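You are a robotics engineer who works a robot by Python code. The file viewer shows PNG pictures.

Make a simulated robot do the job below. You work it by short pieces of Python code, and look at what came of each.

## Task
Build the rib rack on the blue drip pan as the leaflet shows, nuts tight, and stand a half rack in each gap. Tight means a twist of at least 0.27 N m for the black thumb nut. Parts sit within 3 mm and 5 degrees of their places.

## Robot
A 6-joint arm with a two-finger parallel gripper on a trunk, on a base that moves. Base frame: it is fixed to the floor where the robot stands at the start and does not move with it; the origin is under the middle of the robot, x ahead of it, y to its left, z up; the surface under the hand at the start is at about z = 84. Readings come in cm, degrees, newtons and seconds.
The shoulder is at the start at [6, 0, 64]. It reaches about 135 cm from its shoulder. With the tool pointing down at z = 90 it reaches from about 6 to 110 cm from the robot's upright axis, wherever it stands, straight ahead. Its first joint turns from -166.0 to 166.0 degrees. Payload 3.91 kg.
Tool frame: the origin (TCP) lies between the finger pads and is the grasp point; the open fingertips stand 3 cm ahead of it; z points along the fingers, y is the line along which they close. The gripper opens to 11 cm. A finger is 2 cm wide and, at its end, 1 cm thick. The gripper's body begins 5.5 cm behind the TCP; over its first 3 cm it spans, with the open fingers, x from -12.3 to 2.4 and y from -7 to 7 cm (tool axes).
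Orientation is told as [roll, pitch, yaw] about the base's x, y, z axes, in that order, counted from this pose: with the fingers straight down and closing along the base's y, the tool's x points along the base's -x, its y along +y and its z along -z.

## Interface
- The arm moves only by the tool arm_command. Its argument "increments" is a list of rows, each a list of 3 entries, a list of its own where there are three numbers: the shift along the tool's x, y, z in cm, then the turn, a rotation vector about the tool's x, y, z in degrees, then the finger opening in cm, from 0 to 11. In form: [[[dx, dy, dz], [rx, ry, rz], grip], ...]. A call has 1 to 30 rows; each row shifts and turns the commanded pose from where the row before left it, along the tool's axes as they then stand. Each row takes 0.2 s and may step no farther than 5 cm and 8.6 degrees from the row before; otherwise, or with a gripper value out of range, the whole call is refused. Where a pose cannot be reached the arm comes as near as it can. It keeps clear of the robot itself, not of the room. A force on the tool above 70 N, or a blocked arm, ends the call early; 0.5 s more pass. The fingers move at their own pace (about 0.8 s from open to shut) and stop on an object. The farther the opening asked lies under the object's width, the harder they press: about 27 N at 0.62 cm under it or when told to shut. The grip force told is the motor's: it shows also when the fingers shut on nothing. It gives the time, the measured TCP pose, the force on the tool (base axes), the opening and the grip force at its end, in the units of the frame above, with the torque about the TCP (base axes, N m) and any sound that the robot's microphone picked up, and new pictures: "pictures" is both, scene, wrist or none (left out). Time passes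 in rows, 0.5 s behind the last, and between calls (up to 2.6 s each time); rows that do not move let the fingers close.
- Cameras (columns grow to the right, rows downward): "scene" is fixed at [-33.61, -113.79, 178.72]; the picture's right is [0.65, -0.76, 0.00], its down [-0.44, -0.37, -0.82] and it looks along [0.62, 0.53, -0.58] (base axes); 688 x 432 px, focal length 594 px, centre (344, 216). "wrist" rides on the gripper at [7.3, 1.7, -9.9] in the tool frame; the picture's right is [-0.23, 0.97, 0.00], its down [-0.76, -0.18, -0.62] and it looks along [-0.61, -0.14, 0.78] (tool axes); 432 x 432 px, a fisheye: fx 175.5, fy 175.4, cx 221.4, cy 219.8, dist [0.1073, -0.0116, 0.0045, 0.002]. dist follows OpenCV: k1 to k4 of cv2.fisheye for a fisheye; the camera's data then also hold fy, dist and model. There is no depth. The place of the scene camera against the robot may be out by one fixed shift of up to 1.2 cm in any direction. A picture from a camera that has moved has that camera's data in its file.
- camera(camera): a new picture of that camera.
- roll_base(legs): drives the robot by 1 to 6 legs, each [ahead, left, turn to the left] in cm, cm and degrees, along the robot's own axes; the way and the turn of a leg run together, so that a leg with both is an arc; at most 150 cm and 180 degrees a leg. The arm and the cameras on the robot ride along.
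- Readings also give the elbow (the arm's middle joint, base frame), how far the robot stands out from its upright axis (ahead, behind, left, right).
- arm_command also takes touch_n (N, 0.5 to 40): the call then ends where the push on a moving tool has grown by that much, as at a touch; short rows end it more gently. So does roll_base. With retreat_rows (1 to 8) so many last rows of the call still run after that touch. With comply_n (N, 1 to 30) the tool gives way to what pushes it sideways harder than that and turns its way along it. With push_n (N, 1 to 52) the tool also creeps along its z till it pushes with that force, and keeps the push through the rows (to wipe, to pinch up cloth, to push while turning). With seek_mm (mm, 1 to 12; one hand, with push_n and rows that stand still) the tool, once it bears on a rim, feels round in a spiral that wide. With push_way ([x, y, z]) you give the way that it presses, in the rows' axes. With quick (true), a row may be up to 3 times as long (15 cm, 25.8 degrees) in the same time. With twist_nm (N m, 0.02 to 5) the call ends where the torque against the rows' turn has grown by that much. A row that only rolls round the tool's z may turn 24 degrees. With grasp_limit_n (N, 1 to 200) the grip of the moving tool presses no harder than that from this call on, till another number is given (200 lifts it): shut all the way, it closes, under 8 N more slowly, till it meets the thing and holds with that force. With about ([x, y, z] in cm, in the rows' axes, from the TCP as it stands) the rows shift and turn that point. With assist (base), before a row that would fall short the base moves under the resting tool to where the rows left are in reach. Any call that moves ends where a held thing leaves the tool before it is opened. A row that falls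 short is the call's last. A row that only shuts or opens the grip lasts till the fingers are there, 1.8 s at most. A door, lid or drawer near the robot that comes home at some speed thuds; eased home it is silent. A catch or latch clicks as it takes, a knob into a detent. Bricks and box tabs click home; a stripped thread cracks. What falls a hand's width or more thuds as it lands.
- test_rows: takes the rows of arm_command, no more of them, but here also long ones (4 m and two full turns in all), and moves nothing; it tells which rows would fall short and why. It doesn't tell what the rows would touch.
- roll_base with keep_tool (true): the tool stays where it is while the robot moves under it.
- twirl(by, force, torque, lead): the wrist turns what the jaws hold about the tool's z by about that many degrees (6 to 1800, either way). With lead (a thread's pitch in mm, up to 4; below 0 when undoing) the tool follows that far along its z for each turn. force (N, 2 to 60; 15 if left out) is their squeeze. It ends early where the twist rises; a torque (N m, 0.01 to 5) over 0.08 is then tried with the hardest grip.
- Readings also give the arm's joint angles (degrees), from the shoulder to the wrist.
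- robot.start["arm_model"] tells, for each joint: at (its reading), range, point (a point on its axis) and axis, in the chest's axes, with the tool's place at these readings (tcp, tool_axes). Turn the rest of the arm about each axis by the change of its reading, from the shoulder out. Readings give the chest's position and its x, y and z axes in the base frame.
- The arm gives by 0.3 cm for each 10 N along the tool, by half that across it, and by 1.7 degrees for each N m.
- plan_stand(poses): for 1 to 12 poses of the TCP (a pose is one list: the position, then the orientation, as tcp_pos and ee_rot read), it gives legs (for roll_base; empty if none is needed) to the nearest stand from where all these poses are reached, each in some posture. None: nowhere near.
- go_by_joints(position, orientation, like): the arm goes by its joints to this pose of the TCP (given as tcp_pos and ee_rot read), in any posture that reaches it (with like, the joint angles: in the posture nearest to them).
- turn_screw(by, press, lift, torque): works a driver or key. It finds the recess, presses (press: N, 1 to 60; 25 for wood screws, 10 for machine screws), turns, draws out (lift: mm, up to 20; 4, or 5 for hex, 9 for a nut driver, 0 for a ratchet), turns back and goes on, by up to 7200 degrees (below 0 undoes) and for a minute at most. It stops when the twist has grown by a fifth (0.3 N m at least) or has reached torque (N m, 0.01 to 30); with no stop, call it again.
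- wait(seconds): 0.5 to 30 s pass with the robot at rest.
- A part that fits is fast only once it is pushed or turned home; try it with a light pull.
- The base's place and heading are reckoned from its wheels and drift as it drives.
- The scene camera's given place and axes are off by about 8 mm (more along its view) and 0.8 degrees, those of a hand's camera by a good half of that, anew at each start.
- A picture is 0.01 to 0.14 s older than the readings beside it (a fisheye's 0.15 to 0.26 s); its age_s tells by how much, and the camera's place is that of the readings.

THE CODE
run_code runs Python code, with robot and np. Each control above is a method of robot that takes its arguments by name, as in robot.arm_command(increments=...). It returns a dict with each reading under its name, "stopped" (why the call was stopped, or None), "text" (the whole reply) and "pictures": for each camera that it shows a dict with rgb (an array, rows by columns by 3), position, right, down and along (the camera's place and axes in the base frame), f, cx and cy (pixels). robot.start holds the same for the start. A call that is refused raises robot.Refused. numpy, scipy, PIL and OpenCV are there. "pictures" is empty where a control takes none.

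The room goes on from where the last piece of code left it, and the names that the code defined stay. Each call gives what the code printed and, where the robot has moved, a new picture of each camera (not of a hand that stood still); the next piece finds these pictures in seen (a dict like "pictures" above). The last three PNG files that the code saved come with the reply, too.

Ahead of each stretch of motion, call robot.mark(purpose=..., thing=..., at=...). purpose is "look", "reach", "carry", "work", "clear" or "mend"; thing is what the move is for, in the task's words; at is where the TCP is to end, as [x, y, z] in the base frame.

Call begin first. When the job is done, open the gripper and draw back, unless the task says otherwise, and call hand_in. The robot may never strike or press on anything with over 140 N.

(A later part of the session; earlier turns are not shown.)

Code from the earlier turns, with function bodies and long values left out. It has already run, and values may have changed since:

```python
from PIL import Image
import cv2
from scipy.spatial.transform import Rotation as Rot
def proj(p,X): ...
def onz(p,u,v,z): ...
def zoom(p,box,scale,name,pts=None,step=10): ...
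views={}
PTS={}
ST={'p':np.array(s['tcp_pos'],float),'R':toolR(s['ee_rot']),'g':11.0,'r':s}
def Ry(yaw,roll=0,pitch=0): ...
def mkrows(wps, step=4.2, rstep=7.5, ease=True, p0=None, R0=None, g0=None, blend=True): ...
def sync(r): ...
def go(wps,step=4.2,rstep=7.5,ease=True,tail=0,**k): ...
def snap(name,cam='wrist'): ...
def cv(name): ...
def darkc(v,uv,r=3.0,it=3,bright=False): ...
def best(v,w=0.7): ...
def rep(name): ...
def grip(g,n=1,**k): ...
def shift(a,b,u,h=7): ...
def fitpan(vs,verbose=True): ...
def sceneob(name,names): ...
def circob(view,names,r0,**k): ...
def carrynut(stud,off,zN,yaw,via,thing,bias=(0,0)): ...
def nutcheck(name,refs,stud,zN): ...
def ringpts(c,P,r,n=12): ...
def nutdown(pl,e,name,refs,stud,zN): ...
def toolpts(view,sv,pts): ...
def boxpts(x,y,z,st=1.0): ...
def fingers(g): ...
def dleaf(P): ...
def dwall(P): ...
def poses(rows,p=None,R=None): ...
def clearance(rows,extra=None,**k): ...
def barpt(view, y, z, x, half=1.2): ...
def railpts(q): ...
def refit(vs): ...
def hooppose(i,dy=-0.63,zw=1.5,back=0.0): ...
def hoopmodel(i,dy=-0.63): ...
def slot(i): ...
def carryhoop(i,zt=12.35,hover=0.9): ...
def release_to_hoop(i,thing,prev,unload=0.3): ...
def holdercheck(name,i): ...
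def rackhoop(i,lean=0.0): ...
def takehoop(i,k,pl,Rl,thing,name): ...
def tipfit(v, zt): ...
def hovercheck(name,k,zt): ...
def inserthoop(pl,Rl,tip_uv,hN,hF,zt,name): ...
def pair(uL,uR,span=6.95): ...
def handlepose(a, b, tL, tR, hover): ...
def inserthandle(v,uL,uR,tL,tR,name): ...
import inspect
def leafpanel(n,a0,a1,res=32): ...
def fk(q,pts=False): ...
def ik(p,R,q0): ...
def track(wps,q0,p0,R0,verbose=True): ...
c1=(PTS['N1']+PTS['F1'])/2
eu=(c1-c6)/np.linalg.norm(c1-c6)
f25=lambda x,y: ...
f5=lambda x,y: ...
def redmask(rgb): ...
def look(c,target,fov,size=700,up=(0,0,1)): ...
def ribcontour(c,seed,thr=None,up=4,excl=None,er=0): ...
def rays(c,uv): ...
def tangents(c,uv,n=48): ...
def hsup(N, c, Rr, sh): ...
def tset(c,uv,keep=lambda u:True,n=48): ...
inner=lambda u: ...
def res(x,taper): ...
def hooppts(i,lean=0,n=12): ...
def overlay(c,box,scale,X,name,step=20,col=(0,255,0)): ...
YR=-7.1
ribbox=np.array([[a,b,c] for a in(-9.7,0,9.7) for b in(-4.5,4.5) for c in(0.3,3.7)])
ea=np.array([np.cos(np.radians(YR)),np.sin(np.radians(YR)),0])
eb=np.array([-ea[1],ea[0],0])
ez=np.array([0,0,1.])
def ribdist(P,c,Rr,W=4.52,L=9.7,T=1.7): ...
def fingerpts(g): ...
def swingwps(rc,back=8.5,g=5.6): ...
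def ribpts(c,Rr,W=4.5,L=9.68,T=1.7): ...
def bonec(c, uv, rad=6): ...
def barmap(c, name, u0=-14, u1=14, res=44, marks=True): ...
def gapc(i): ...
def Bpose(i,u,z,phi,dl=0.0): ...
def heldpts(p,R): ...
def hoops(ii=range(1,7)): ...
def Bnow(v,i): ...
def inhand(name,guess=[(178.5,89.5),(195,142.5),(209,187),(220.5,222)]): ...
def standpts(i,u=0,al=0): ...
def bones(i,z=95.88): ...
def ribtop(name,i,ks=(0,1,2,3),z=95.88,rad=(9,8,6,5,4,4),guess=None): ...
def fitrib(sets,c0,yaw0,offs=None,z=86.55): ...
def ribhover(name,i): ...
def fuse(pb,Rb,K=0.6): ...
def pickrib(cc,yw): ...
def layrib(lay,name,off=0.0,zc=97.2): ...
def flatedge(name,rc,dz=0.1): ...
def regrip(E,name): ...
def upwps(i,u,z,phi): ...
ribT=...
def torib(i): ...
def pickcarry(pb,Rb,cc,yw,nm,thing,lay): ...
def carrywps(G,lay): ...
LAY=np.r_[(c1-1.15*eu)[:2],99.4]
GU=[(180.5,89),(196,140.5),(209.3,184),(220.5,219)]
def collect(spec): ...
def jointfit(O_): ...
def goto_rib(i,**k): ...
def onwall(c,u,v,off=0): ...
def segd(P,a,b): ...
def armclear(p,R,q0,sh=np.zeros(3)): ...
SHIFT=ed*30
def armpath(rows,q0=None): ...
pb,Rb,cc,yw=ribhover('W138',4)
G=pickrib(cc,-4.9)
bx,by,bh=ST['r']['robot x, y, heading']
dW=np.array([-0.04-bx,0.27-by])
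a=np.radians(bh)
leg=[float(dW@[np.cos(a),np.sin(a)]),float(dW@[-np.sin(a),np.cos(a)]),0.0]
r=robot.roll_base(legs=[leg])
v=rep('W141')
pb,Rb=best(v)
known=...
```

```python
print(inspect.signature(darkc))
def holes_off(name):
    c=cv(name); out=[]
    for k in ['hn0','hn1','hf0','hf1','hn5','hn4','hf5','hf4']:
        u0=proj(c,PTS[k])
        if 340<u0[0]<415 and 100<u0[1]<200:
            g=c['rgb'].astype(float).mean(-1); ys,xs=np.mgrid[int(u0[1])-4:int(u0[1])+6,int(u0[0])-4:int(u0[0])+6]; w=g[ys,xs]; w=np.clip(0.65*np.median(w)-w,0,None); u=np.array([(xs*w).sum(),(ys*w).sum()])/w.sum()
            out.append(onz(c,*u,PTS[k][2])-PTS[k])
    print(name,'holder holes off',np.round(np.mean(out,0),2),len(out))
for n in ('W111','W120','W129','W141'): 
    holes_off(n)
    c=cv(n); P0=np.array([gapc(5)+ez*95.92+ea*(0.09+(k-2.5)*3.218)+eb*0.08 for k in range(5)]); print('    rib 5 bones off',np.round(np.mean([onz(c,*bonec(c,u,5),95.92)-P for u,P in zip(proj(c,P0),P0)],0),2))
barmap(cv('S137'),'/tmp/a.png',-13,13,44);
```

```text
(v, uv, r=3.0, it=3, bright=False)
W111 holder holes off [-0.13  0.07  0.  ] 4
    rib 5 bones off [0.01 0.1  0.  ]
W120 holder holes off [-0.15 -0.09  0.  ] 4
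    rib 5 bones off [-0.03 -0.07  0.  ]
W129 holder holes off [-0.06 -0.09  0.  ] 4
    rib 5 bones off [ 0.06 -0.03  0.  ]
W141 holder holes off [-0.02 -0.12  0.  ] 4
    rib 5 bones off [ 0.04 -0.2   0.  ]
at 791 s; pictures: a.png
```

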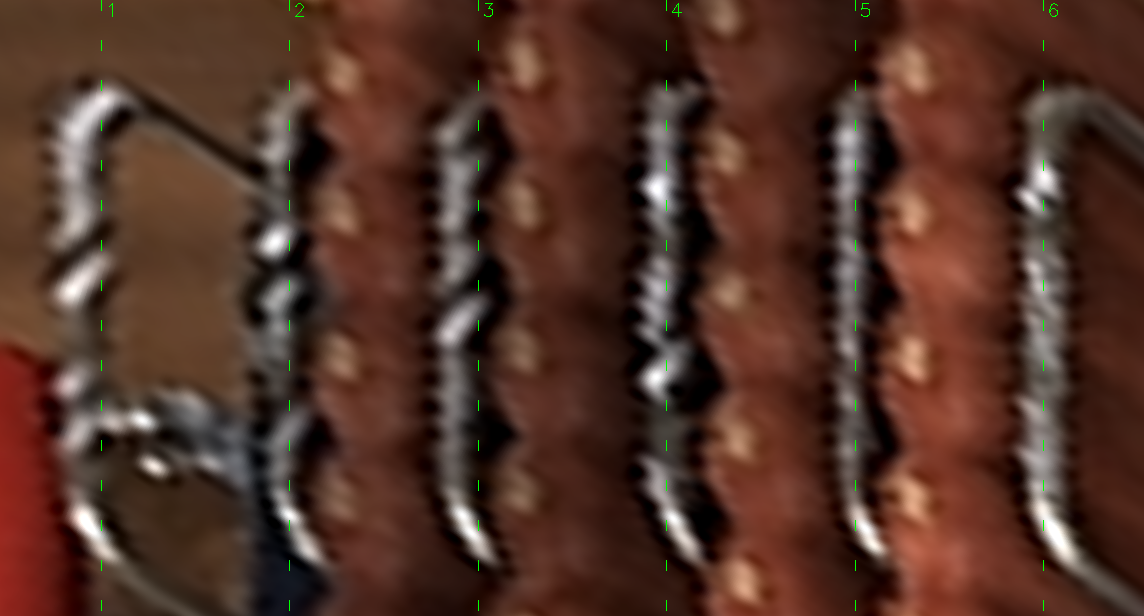

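```python
DR=np.array([0.05,-0.11,0]); TL=-3.6
LAY5=np.r_[(c1-1.05*eu+DR)[:2],99.52]
Rt=Ry(YR,TL); rc5=LAY5+Rt@np.array([0,0,2.26]); ebt=Rt[:,1]; print(rc5,(rc5-c1)@eu,ebt)
def swing5(rc,back=8.3,g=5.6,beta=2.0):
    b=np.r_[rc[:2],0]
    return [(b+eb*0.35+ez*102.9,Ry(YR,TL),10.4),(b+eb*3.0+ez*104.1,Ry(YR,-18),10.4),(b+eb*6.8+ez*102.8,Ry(YR+beta/2,-45),g),(b+eb*(back+0.3)+ez*99.5,Ry(YR+beta,-70),g),(rc+ebt*back-ea*0.2,Ry(YR+beta,-90+TL),g)]
wl=[(LAY5+[0,0,0.9],Rt,0.0),(LAY5,Rt,0.0)]
rows,_,_,_=mkrows(wl+swing5(rc5),2.2,7.0); print(len(rows)); armpath(rows); print(robot.test_rows(increments=rows)['text'][:200])
RrT=np.c_[ebt,-ea,np.cross(ebt,-ea)]
print([float(round(ribdist(p_+fingerpts(g_)@R_.T,rc5,RrT).min(),1)) for p_,R_,g_ in poses(rows)][3:])
```

```text
[ 43.57  -12.967  97.264] -1.2938519428697008 [ 0.123  0.99  -0.063]
18
arm axis to table edge 23.3, to ribs 25.3, max j6 114
every row is in reach
[1.7, 2.3, 2.9, 1.8, 1.8, 2.0, 2.2, 2.1, 2.1, 2.2, 2.3, 2.0, 1.8, 1.8, 1.8]
at 791 s; pictures: scene, wrist
```

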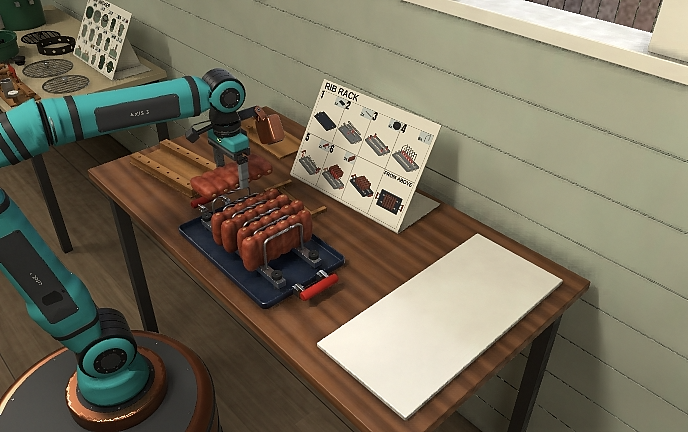

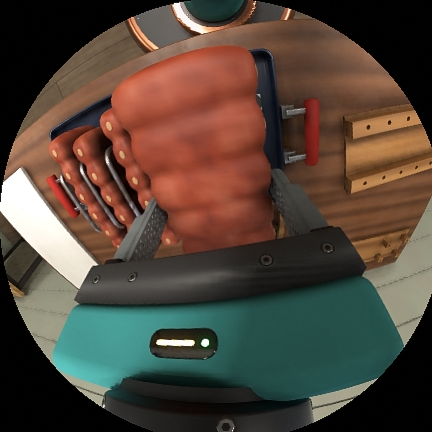

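```python
fuse(pb,Rb,0.5)
r=go([(LAY5-ea*0.08+[0,0,1.0],Rt,0.0)],step=1.2,ease=True)
r=go([(LAY5-ea*0.08+[0,0,-0.8],Rt,0.0)],step=0.2,ease=False,touch_n=3.5,tail=2)
v=rep('W142'); pb,Rb=best(v); fuse(pb,Rb,0.5); rc5=ST['p']+Rt@np.array([0,0,2.26])+ea*0.08; print(rc5,(rc5-c1-DR)@eu)
```

```text
t 792.2 tcp [43.54, -12.85, 100.66] rot [-3.8, 0.1, -7.2] F [0.2, 0.8, -4.9] T [0.0, 0.01, 0.0] gap 8.99 gf 27.0 stop None
   > joints allow a turn about the tool's z of: [180.0, -160.0]
   > stops so far: 1
   err [ 0.031 -0.033  0.14 ] [-0.186  0.124 -0.1  ] joints [16.0, -19.8, 0.0, 114.8, -3.6, 84.4, -8.3]
t 794.4 tcp [43.54, -12.83, 99.51] rot [-3.8, 0.1, -7.2] F [-0.1, -0.4, -5.0] T [0.0, 0.03, 0.02] gap 8.99 gf 26.9 stop stopped in row 9: the force on the tool changed by as much as was asked; the commanded pose now lies on the row's line, as far along as the tool got
   > joints allow a turn about the tool's z of: [180.0, -160.0]
   > stops so far: 1
   > stopped in row 9: the force on the tool changed by as much as was asked; the commanded pose now lies on the row's line, as far along as the tool got
W142 cam in tool [ 7.44   1.7   -9.841] rel cmd [ 7.44   1.7   -9.841]
   best [ 43.457 -12.814  99.453] [-3.733  0.104 -7.184]  minus cmd [-0.083  0.016 -0.057]
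[ 43.561 -12.973  97.226] -1.1986973863951877
at 794 s; pictures: scene, wrist
```

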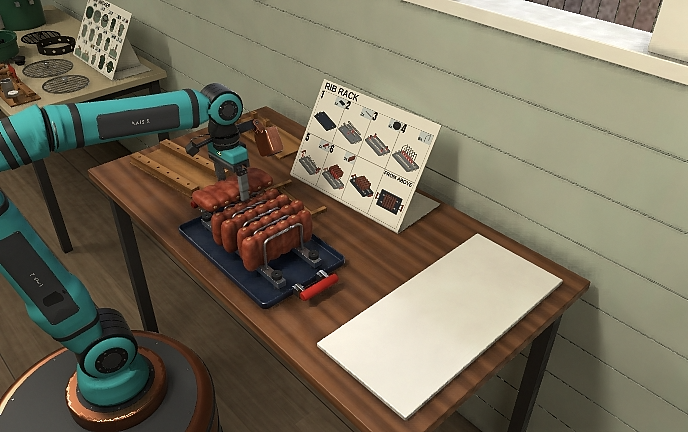

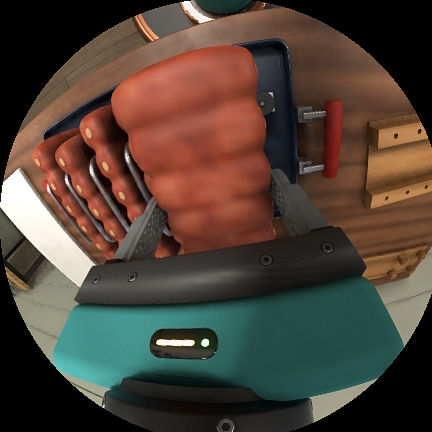

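```python
robot.mark(purpose='clear',thing='fifth half rack',at=ST['p'].tolist())
r=grip(10.4,2)
v=rep('W143')
Image.fromarray(np.hstack([cv2.resize(views[n]['rgb'][:300,60:360],(700,700),interpolation=cv2.INTER_CUBIC) for n in ['W142','W143']])).save('/tmp/a.png')
```

```text
t 795.2 tcp [43.69, -12.79, 99.45] rot [-3.8, 0.1, -7.2] F [-0.5, -0.2, 0.5] T [0.02, 0.0, 0.03] gap 10.37 gf 0.0 stop None
   > mean force: [0.23, -0.16, -1.57]
   > joints allow a turn about the tool's z of: [180.0, -160.0]
   > stops so far: 1
W143 cam in tool [ 7.421  1.708 -9.902] rel cmd [ 7.235  1.773 -9.873]
   best [ 43.628 -12.769  99.44 ] [-3.749  0.049 -7.179]  minus cmd [ 0.129  0.053 -0.041]
at 795 s; pictures: scene, wrist, a.png
```

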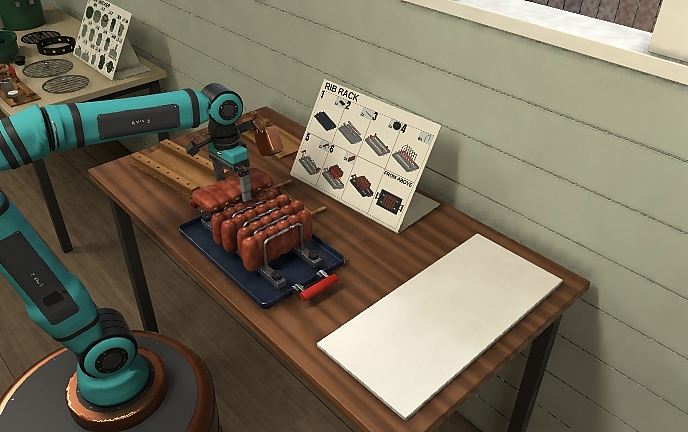

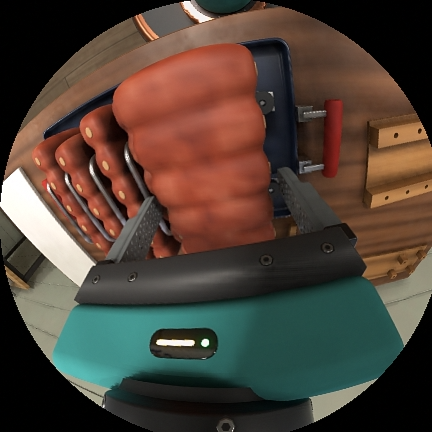

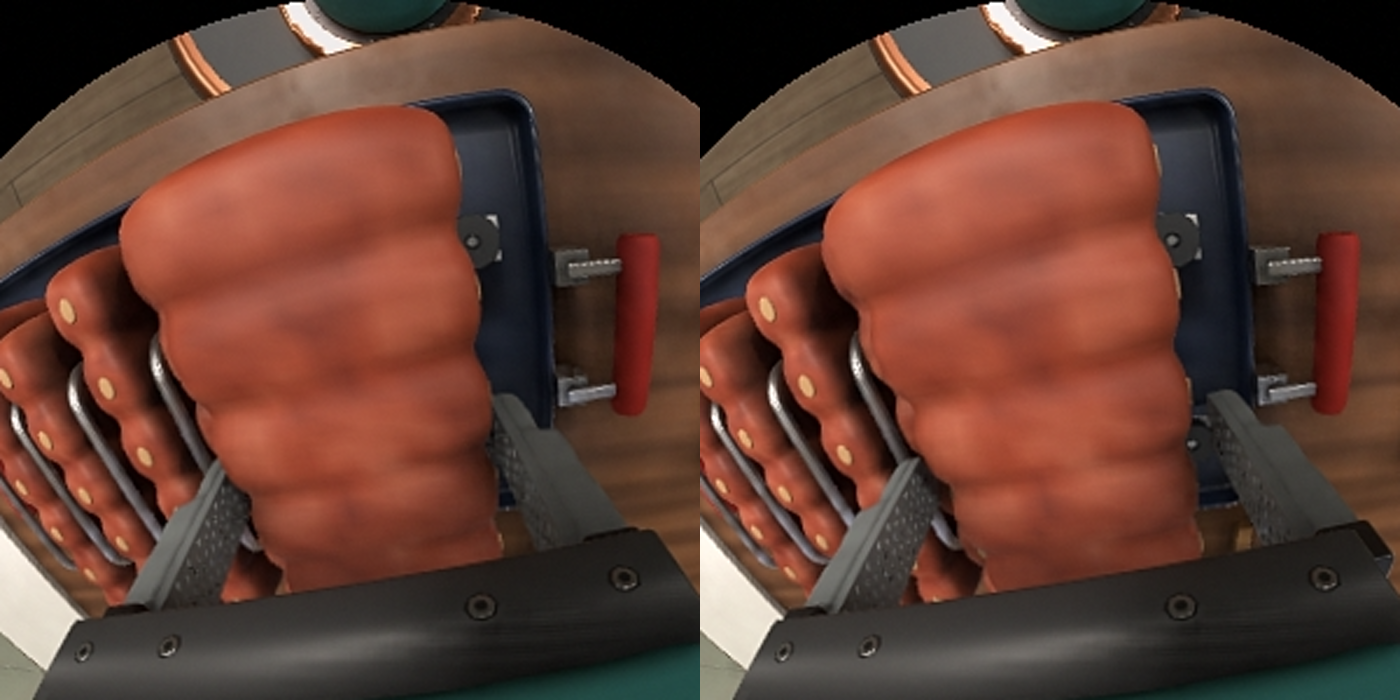

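```python
pb,Rb=best(v); fuse(pb,Rb,0.5)
wps=swing5(rc5); TL2=-2.0; Rt2=Ry(YR,TL2); rc5=np.r_[rc5[:2],97.25]; ebt=Rt2[:,1]
wps[-1]=(rc5+ebt*8.3-ea*0.2,Ry(YR+2,-90+TL2),5.6)
rows,_,_,_=mkrows(wps,2.2,7.0); armpath(rows); clearance(rows)
robot.mark(purpose='reach',thing='fifth half rack',at=(rc5+ebt*5.9).tolist())
r=go(wps,2.2,7.0,tail=2)
```

```text
arm axis to table edge 23.5, to ribs 25.6, max j6 114
rows 16 min leaflet 15.0 (row 15) wall 34.7 lowest 89.5
t 799.7 tcp [44.26, -4.69, 96.87] rot [-92.0, 0.0, -4.8] F [-0.1, -0.1, 0.3] T [0.01, 0.01, 0.01] gap 5.57 gf 0.0 stop None
   > mean force: [0.07, 0.08, -0.06]
   > joints allow a turn about the tool's z of: [100.0, -170.0]
   > stops so far: 1
   err [-0.127  0.027 -0.09 ] [0.  0.  0.3] joints [-22.4, -8.9, 0.0, 133.1, -75.4, 113.6, 36.9]
at 800 s; pictures: scene, wrist
```

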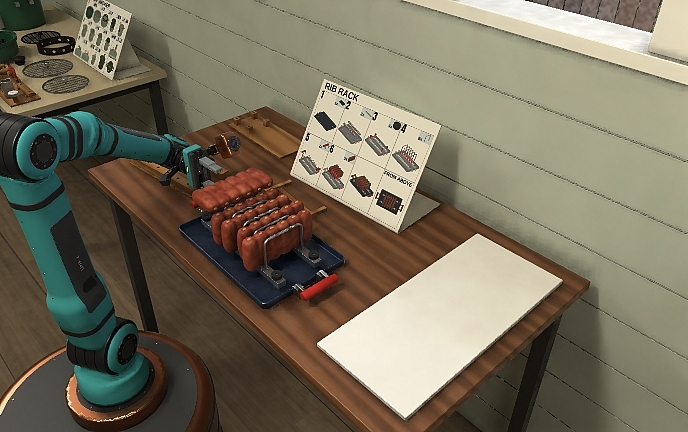

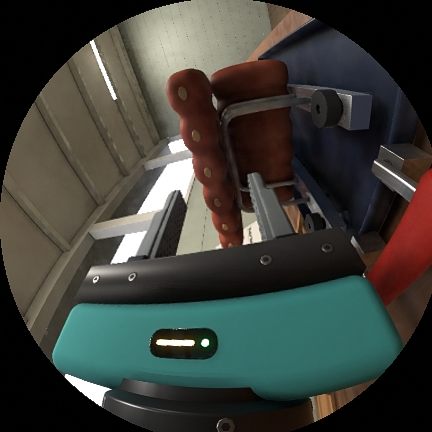

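```python
pb,Rb,E=flatedge('W144',rc5,0.0); s=snap('S144','scene')
for n,rcx in (('S131',None),('S144',None)):
    zoom(views[n],(180,155,290,235),6,'/tmp/t_%s.png'%n,step=20)
Image.fromarray(np.hstack([np.array(Image.open('/tmp/t_%s.png'%n)) for n in('S131','S144')])).save('/tmp/b.png')
zoom(views['W144'],(120,40,320,270),4,'/tmp/a.png',step=50)
print('bones of the far edge moved by px',[np.round(shift('S131','S144',np.array(u,float)),2).tolist() for u in[(215.5,208),(227,203.5),(249,193.5),(270,184)]])
```

```text
W144 cam in tool [ 7.198  1.66  -9.776] rel cmd [ 7.378  1.751 -9.756]
   best [44.328 -4.801 96.907] [-92.024  -0.03   -4.862]  minus cmd [-0.059 -0.084 -0.053]
edge centre in tool [-0.11 -0.31  4.01] slopes [-0.47 -1.73] rms 0.11
edge from expected: along 0.02 out 4.21 z 97.36
bones of the far edge moved by px [[0.14, -0.59], [0.4, -0.35], [0.74, -0.31], [-0.04, -0.19]]
at 800 s; pictures: t_S144.png, b.png, a.png
```

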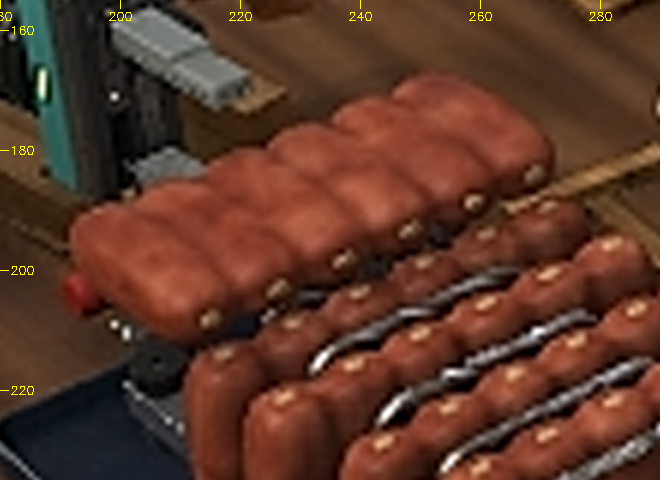

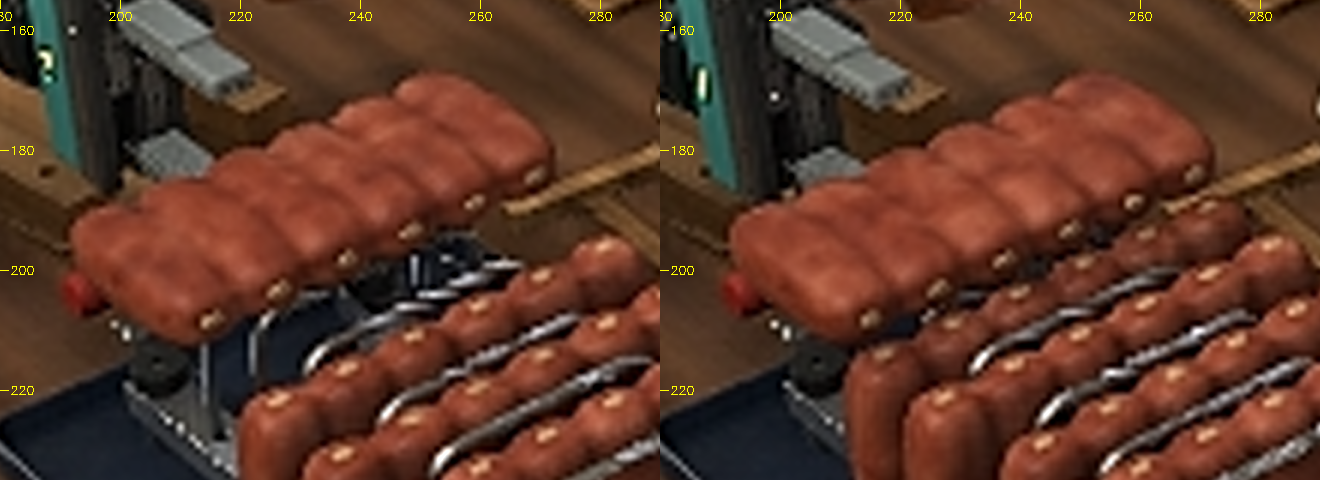

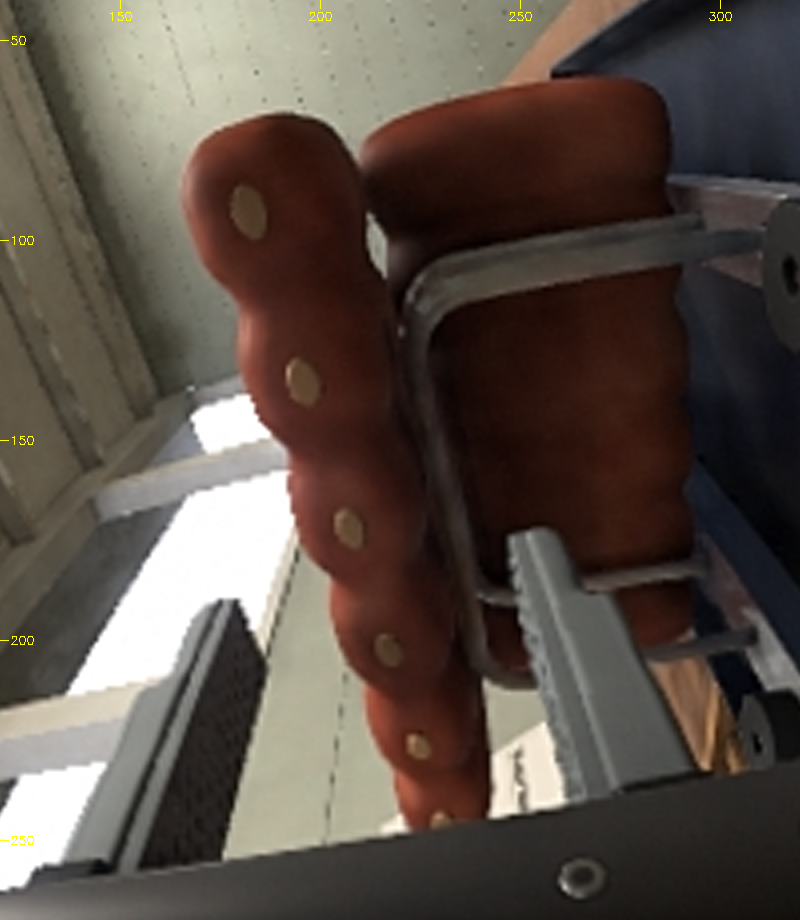

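```python
fuse(pb,Rb,0.5); DB=10.5
GT=E+eb*1.45+[0,0,-0.02]+ea*0.05
rows,_,_,_=mkrows([(GT,Ry(YR+0.5,-90.5),5.0)],0.5); armpath(rows)
r=go([(GT,Ry(YR+0.5,-90.5),5.0)],step=0.5,ease=False,touch_n=3,tail=1)
ok=False
if not r['stopped']:
    r=grip(0.0,2); v=rep('W145'); fuse(*best(v)); ok=3.0<r['finger_gap']<3.4
if ok:
    pe,Re=Bpose(1,0.3,96.9,0); pe=pe+DR; p0=ST['p']
    wps=[(p0+[0,0,2.0],Ry(YR+0.5,-90),0.0)]
    for f,ph in [(0.1,-70),(0.35,-45),(0.7,-20)]:
        a=np.radians(90+ph); q=p0+(pe-p0)*f; q[2]=97.6+DB*np.sin(a)+1.63*np.cos(a); wps.append((q,Ry(YR,ph),0.0))
    wps.append((pe,Re,0.0)); rows,_,_,_=mkrows(wps,2.0,6.0); armpath(rows)
    print([float(round((p_+ribT@R_.T)[:,2].min(),1)) for p_,R_,g_ in poses(rows)])
    robot.mark(purpose='carry',thing='fifth half rack',at=Bpose(1,0,88.4,0)[0].tolist())
    r=go(wps,2.0,6.0,tail=2)
```

```text
arm axis to table edge 23.5, to ribs 25.9, max j6 113
t 801.6 tcp [44.49, -7.25, 97.54] rot [-90.5, 0.2, -6.6] F [-0.1, -0.1, 0.1] T [-0.01, 0.02, -0.03] gap 4.96 gf 0.0 stop None
   > joints allow a turn about the tool's z of: [100.0, -170.0]
   > stops so far: 1
   err [0.165 0.114 0.202] [ 0.023  0.199 -0.   ] joints [-18.7, -9.7, 0.0, 132.6, -75.9, 111.4, 35.5]
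t 802.7 tcp [44.51, -7.29, 97.51] rot [-90.5, 0.2, -6.5] F [-0.8, -0.5, 0.7] T [-0.12, 0.18, -0.03] gap 3.18 gf 26.8 stop None
   > mean force: [-0.04, -0.12, -0.15]
   > joints allow a turn about the tool's z of: [100.0, -170.0]
   > stops so far: 1
W145 cam in tool [ 7.316  1.709 -9.87 ] rel cmd [ 7.164  1.512 -9.95 ]
   best [44.505 -7.327 97.507] [-90.429   0.072  -6.506]  minus cmd [0.18  0.037 0.168]
arm axis to table edge 23.9, to ribs 26.2, max j6 112
[96.8, 97.8, 97.7, 97.6, 97.6, 97.5, 97.5, 97.5, 97.6, 97.6, 97.5, 97.4, 97.5, 97.7, 97.3, 97.1, 97.0, 97.0]
t 807.3 tcp [43.5, -13.76, 107.22] rot [-0.2, 0.0, -7.1] F [-0.2, -0.8, -5.1] T [0.03, 0.05, 0.02] gap 3.18 gf 26.9 stop None
   > mean force: [0.19, 0.21, -5.32]
   > joints allow a turn about the tool's z of: [180.0, -160.0]
   > stops so far: 1
   err [ 0.027 -0.15  -0.18 ] [-0.198  0.025 -0.   ] joints [19.0, -19.2, 0.0, 107.3, -0.2, 91.7, -11.6]
at 807 s; pictures: scene, wrist
```

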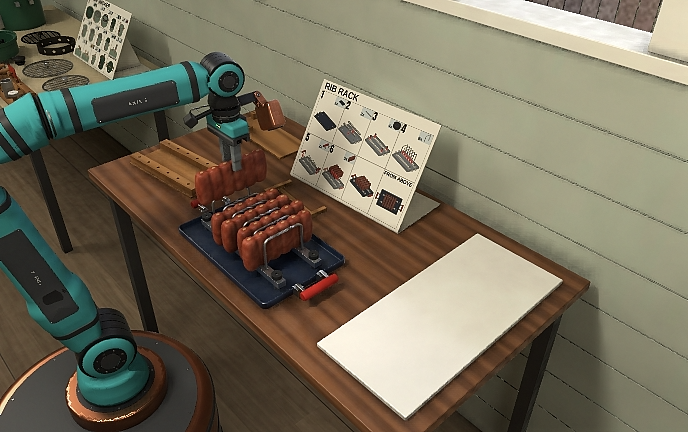

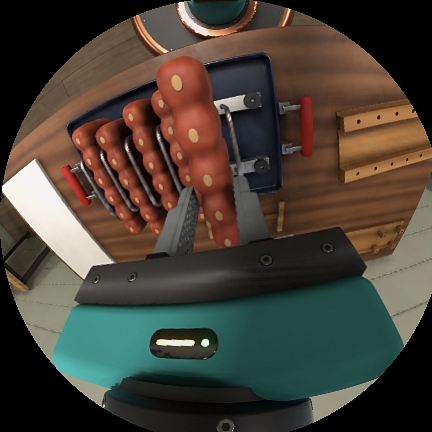

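```python
v=rep('W146'); s=snap('S146','scene'); pb,Rb=best(v); Bnow(v,1); x=inhand('W146',GU)
Image.fromarray(np.vstack([barmap(cv('W146'),None,-13,13,44),barmap(cv('S146'),None,-13,13,44)])).save('/tmp/a.png')
c=cv('W146'); overlay(c,(30,20,400,290),3.4,np.array([PTS[k] for k in('N1','F1','kLf','kLn','kRf','kRn','tLf','tLn','tRf','tRn')]),'/tmp/b.png',step=50)
```

```text
W146 cam in tool [ 7.349  1.932 -9.867] rel cmd [ 7.304  1.821 -9.68 ]
   best [ 43.495 -13.604 107.181] [-0.223  0.021 -7.158]  minus cmd [ 0.022  0.006 -0.219]
B u 0.16 along 0.08 z 96.68 [-0.223  0.021 -7.158]
top edge centre in tool [0.37 0.   1.32] pitch -0.56 yaw -0.30 rms 0.05
   with no pitch [0.37 0.   1.31] rms 0.10
at 807 s; pictures: a.png, b.png
```

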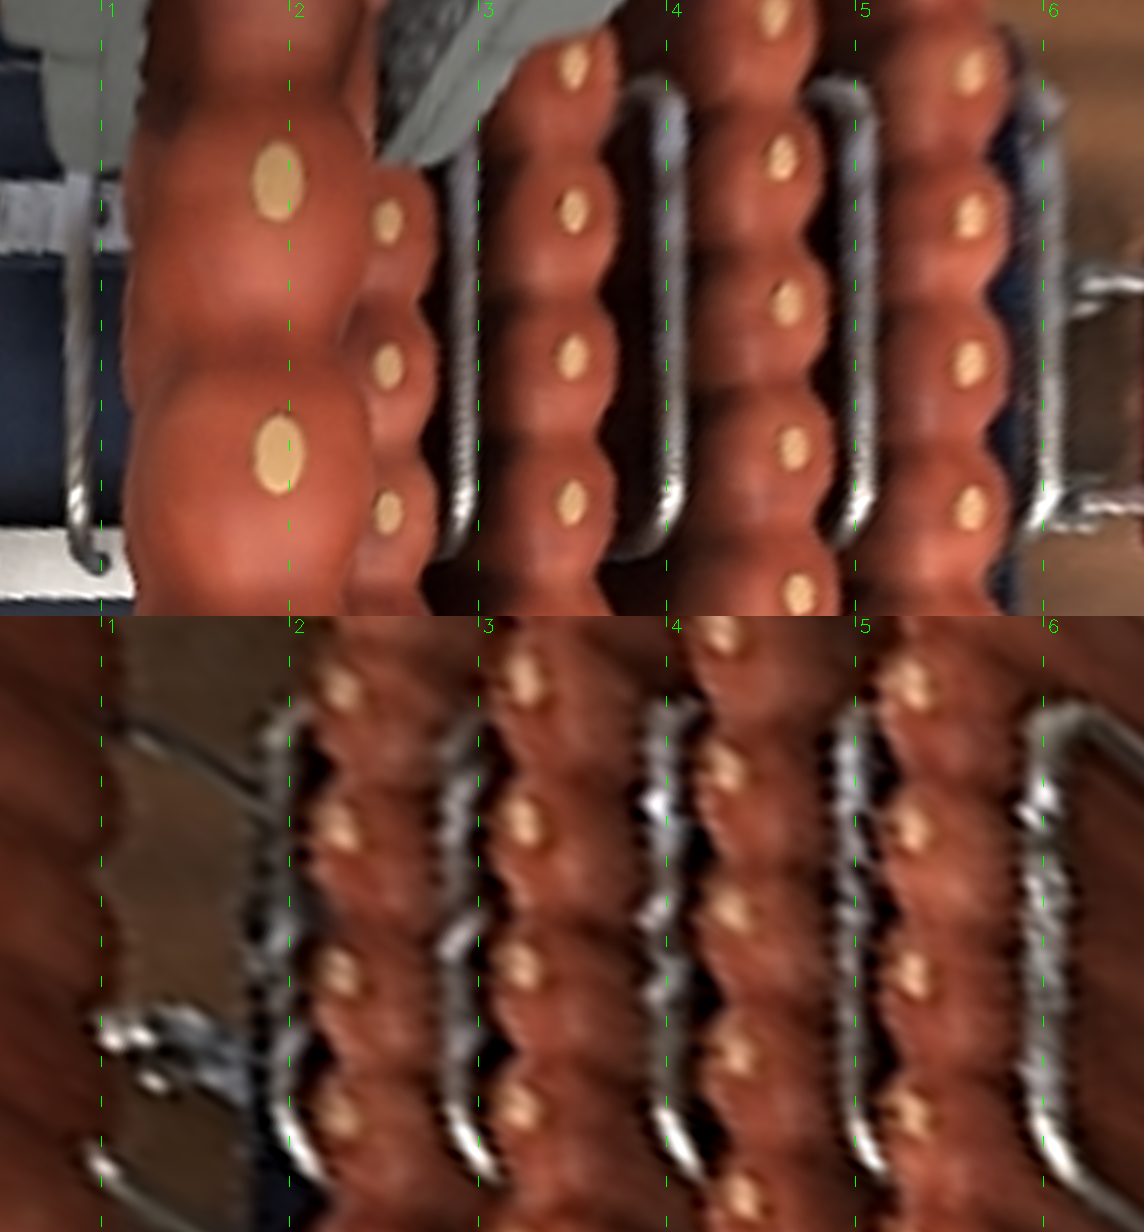

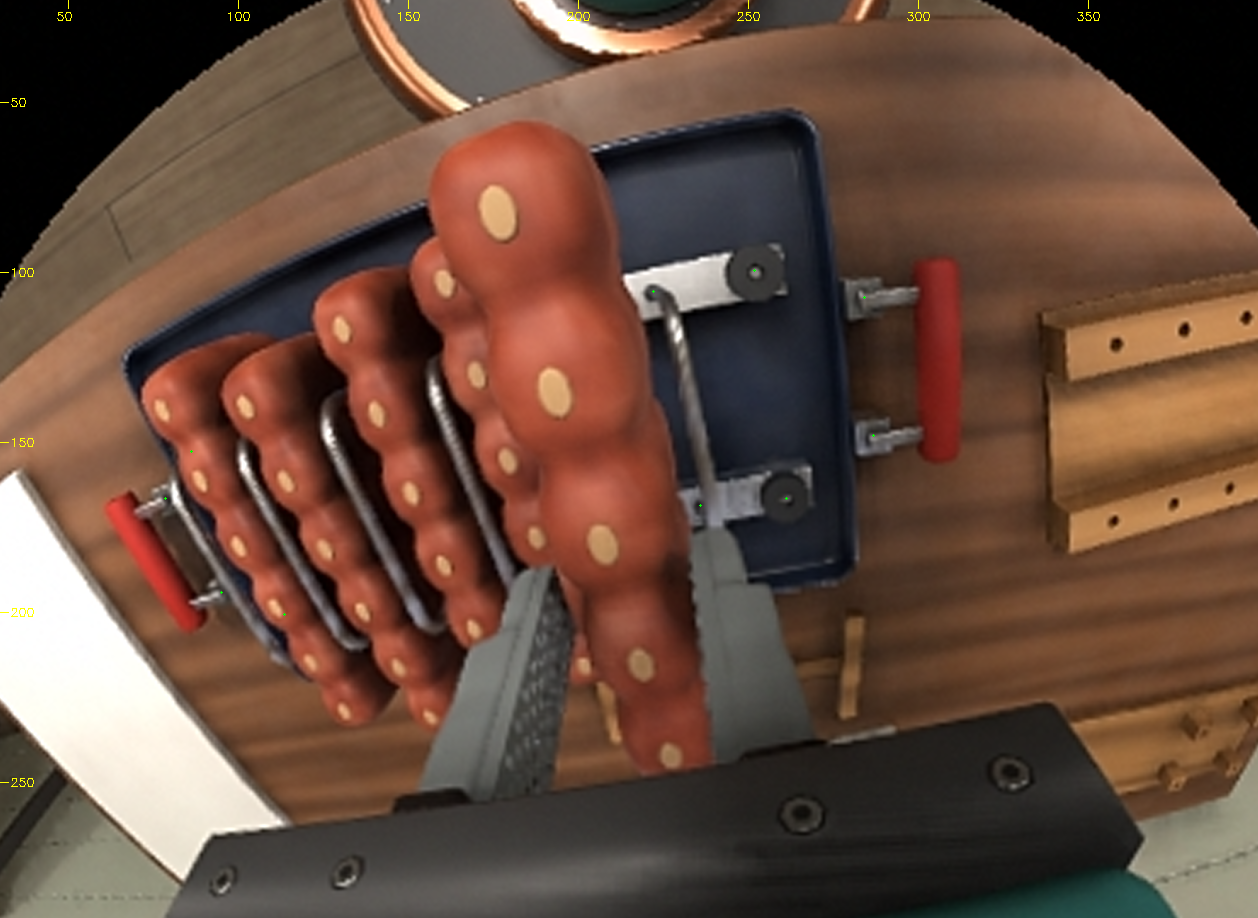

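```python
DB=10.42; dl=0.33
ST['p']=ST['p']+0.65*(pb+0.07*eb-ST['p']); ST['R']=Rot.from_matrix(np.array([ST['R'],Rb])).mean().as_matrix()
wps=[(*Bpose(1,0.35,96.0,0,dl),0.0),(*Bpose(1,0.33,94.3,0,dl),0.0),(*Bpose(1,0.03,92.0,0,dl),0.0),(*Bpose(1,0.02,88.8,0,dl),0.0)]
r=go(wps,0.45,2.5,ease=False,touch_n=4.5,tail=2)
```

```text
t 812.2 tcp [43.62, -14.01, 99.32] rot [0.2, -0.3, -7.3] F [0.8, -0.2, -5.5] T [0.0, -0.04, -0.02] gap 3.18 gf 27.0 stop None
   > mean force: [0.15, -0.35, -5.11]
   > joints allow a turn about the tool's z of: [180.0, -160.0]
   > stops so far: 1
   err [-0.096 -0.192  0.1  ] [ 0.161 -0.323 -0.199] joints [19.5, -19.4, 0.0, 115.8, 0.2, 83.2, -12.1]
at 812 s; pictures: scene, wrist
```

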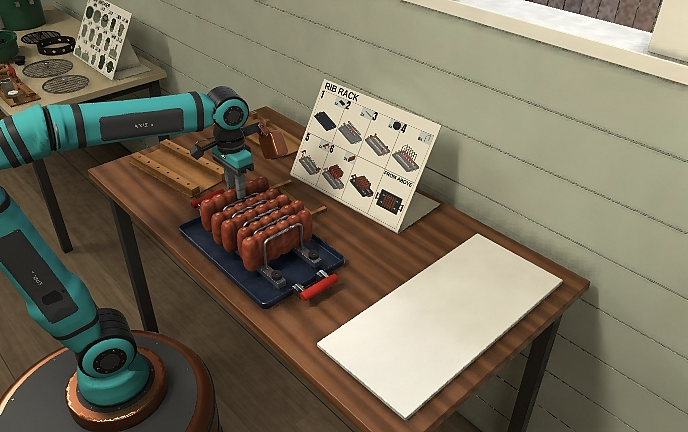

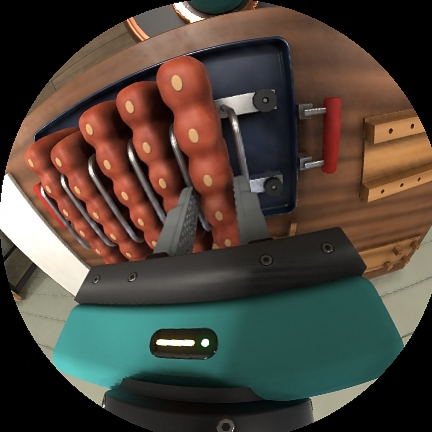

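```python
v=rep('W147'); pb,Rb=best(v); Bnow(v,1); x=inhand('W147',[(176.5,83),(193.5,135),(207.5,180),(219,215.5)])
c=cv('W147'); overlay(c,(30,20,400,290),3.4,np.vstack([np.array([PTS[k] for k in('N1','F1','kLf','kLn','kRf','kRn','tLf','tLn','tRf','tRn')]),hooppts(1),hooppts(2)]),'/tmp/b.png',step=50)
def camoff(name):
    c=cv(name); o=[]
    for k in ('tLn','tLf'):
        u0=proj(c,PTS[k]); g=c['rgb'].astype(float).mean(-1); ys,xs=np.mgrid[int(u0[1])-4:int(u0[1])+6,int(u0[0])-4:int(u0[0])+6]; w=g[ys,xs]; w=np.clip(w-np.percentile(w,75)-3,0,None)*(np.hypot(xs-u0[0],ys-u0[1])<3.5)
        if w.sum()>0: u=np.array([(xs*w).sum(),(ys*w).sum()])/w.sum(); d=onz(c,*u,PTS[k][2])-PTS[k]; o.append([d@ea,d@eb])
    print('studs appear off by (along,u)',np.round(o,2).tolist())
camoff('W147'); camoff('W135')
```

```text
W147 cam in tool [ 7.426  1.819 -9.873] rel cmd [ 7.543  1.608 -9.94 ]
   best [ 43.555 -13.922  99.286] [ 0.129 -0.277 -7.249]  minus cmd [-0.161 -0.104  0.066]
B u -0.08 along 0.23 z 88.87 [ 0.129 -0.277 -7.249]
top edge centre in tool [0.37 0.   1.32] pitch -0.63 yaw -0.27 rms 0.05
   with no pitch [0.37 0.01 1.31] rms 0.11
studs appear off by (along,u) [[0.04, -0.05], [-0.01, -0.06]]
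studs appear off by (along,u) [[-0.02, 0.03], [-0.08, 0.02]]
at 812 s; pictures: b.png
```

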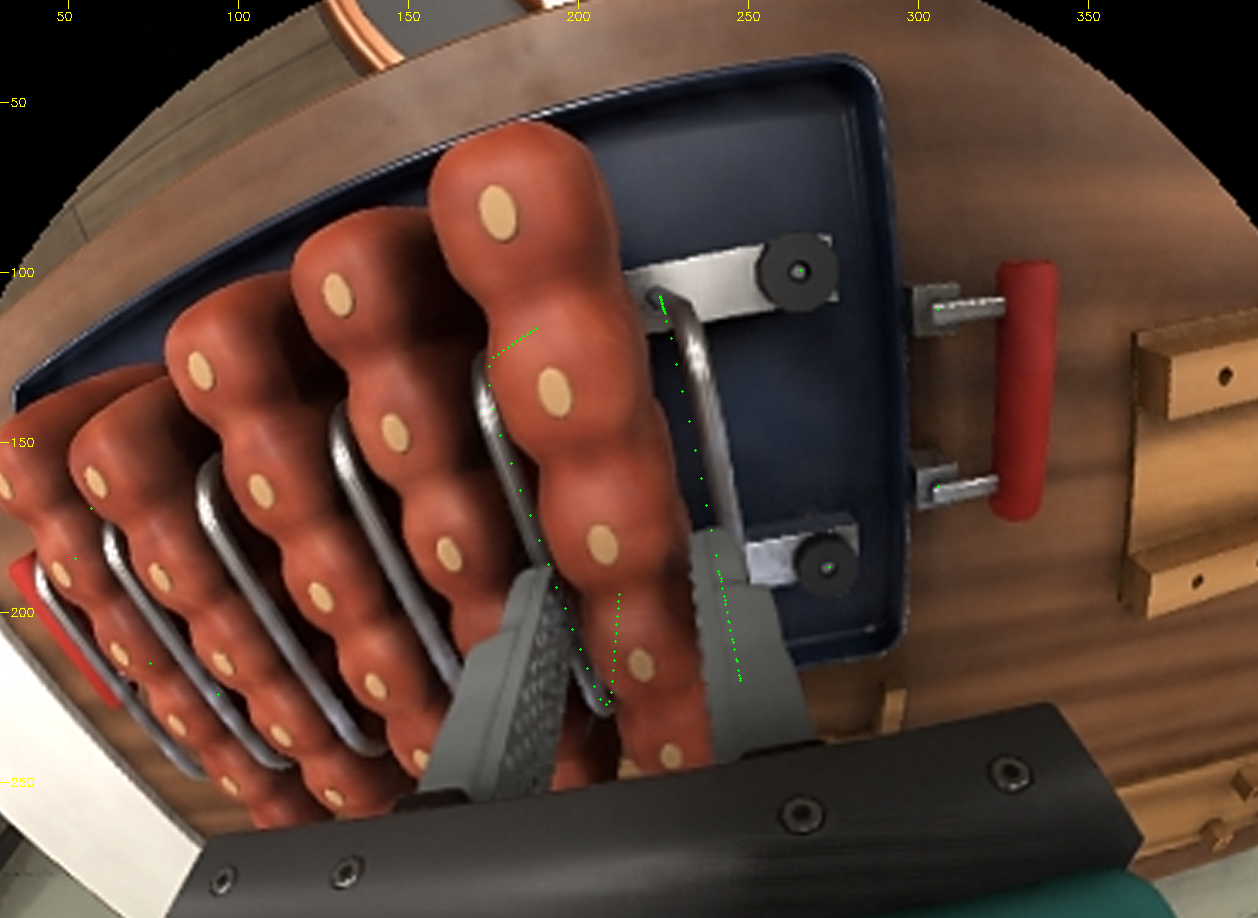

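```python
ST['p']=pb.copy()
r=go([(pb+ea*0.11+[0,0,98.87-pb[2]],None,0.0)],0.25,2.5,ease=False,touch_n=3,tail=1)
robot.mark(purpose='clear',thing='fifth half rack',at=(ST['p']+[0,0,2.2]).tolist())
r=grip(3.6,2)
```

```text
t 813.0 tcp [43.8, -13.92, 98.92] rot [0.2, -0.3, -7.3] F [-0.6, 0.6, -5.7] T [0.04, -0.01, 0.04] gap 3.18 gf 27.0 stop None
   > joints allow a turn about the tool's z of: [180.0, -160.0]
   > stops so far: 1
   err [0.136 0.015 0.05 ] [ 0.161 -0.323 -0.199] joints [19.3, -19.3, 0.0, 116.2, 0.2, 82.7, -12.0]
t 814.0 tcp [43.75, -13.93, 98.92] rot [0.2, -0.2, -7.3] F [0.8, 0.2, -0.6] T [-0.04, 0.01, -0.01] gap 3.56 gf 0.1 stop None
   > mean force: [0.09, 0.2, -0.96]
   > joints allow a turn about the tool's z of: [180.0, -160.0]
   > stops so far: 1
at 814 s; pictures: scene, wrist
```

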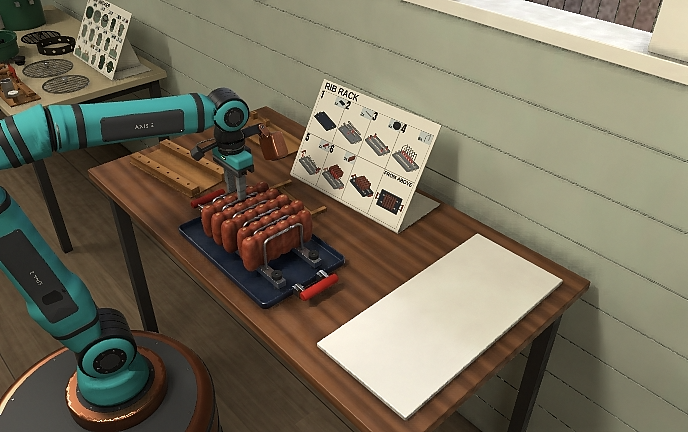

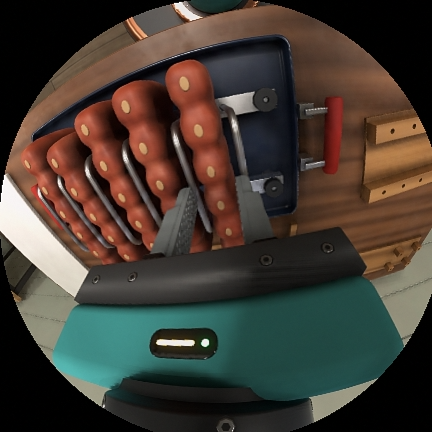

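```python
v=rep('W148'); s=snap('S148','scene'); pb,Rb=best(v); camoff('W148')
def bones(i,z=95.92): return np.array([gapc(i)+ez*z+ea*l for l in (np.arange(6)-2.5)*3.218])
ALG={5:0.08,4:1.3,3:0.2,2:0.0,1:0.0}; UU={5:0.05,4:-0.15,3:0.05,2:0.05,1:0.0}; YW={4:np.radians(2.4)}
def collect(spec,off=np.zeros(3)):
    O_=[]
    for name,i,ks in spec:
        c=cv(name); sc=views[name]['kind']=='scene'
        for k in ks:
            P=bones(i)[k]+ea*ALG.get(i,0)+eb*(UU.get(i,0)+YW.get(i,0)*(k-2.5)*3.218); u0=proj(c,P); dist=np.linalg.norm(P-c['position'])
            rad=3 if sc else int(np.clip(round(95/dist),4,8))
            if not sc and (u0[0]<10 or u0[1]<10): continue
            if sc:
                f=c['rgb'].astype(float); ys,xs=np.mgrid[int(u0[1])-2:int(u0[1])+4,int(u0[0])-3:int(u0[0])+5]; w=f[ys,xs,1]; w=np.clip(w-0.5*(w.max()+np.median(w)),0,None)*(np.hypot((xs-u0[0])/1.4,ys-u0[1])<2.2)
                if w.sum()==0: continue
                u=np.array([(xs*w).sum(),(ys*w).sum()])/w.sum()
            else: u=bonec(c,u0,rad)
            if np.linalg.norm(u-u0)<3.5: O_.append((name,i,k,u))
    return O_
spec=[('W148',1,range(5)),('W148',2,range(3)),('W148',3,range(5)),('W148',4,range(6)),('W148',5,range(1,6)),('W146',2,range(4)),('W146',3,range(5)),('W146',4,range(6)),('W146',5,range(6)),('W147',2,range(3)),('W147',3,range(5)),('W147',4,range(6))]+[('S148',i,range(6)) for i in (3,4,5)]+[('S148',i,(0,1,4,5)) for i in (1,2)]+[('S146',i,range(6)) for i in (2,3,4,5)]
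jointfit(collect(spec))
Image.fromarray(np.vstack([barmap(cv('W148'),None,-13,13,44),barmap(cv('S148'),None,-13,13,44)])).save('/tmp/a.png')
zoom(s,(170,160,350,320),7,'/tmp/b.png',step=20)
```

```text
W148 cam in tool [ 7.334  1.671 -9.77 ] rel cmd [ 7.278  1.679 -9.8  ]
   best [ 43.739 -13.952  98.816] [ 0.124 -0.198 -7.241]  minus cmd [ 0.075 -0.017 -0.054]
studs appear off by (along,u) [[0.13, -0.16], [0.08, -0.19]]
pitch 3.216 top z 95.91 +-0.05 rms px 0.21 n 105
gap 1 along -0.05 u 0.16 yaw 0.22 +- [0.06 0.06 0.14]
gap 2 along 0.05 u 0.08 yaw -0.06 +- [0.06 0.06 0.17]
gap 3 along 0.28 u 0.29 yaw -0.32 +- [0.06 0.06 0.14]
gap 4 along 1.46 u -0.10 yaw 2.26 +- [0.06 0.06 0.14]
gap 5 along 0.13 u 0.05 yaw -0.18 +- [0.06 0.06 0.18]
at 814 s; pictures: a.png, b.png
```

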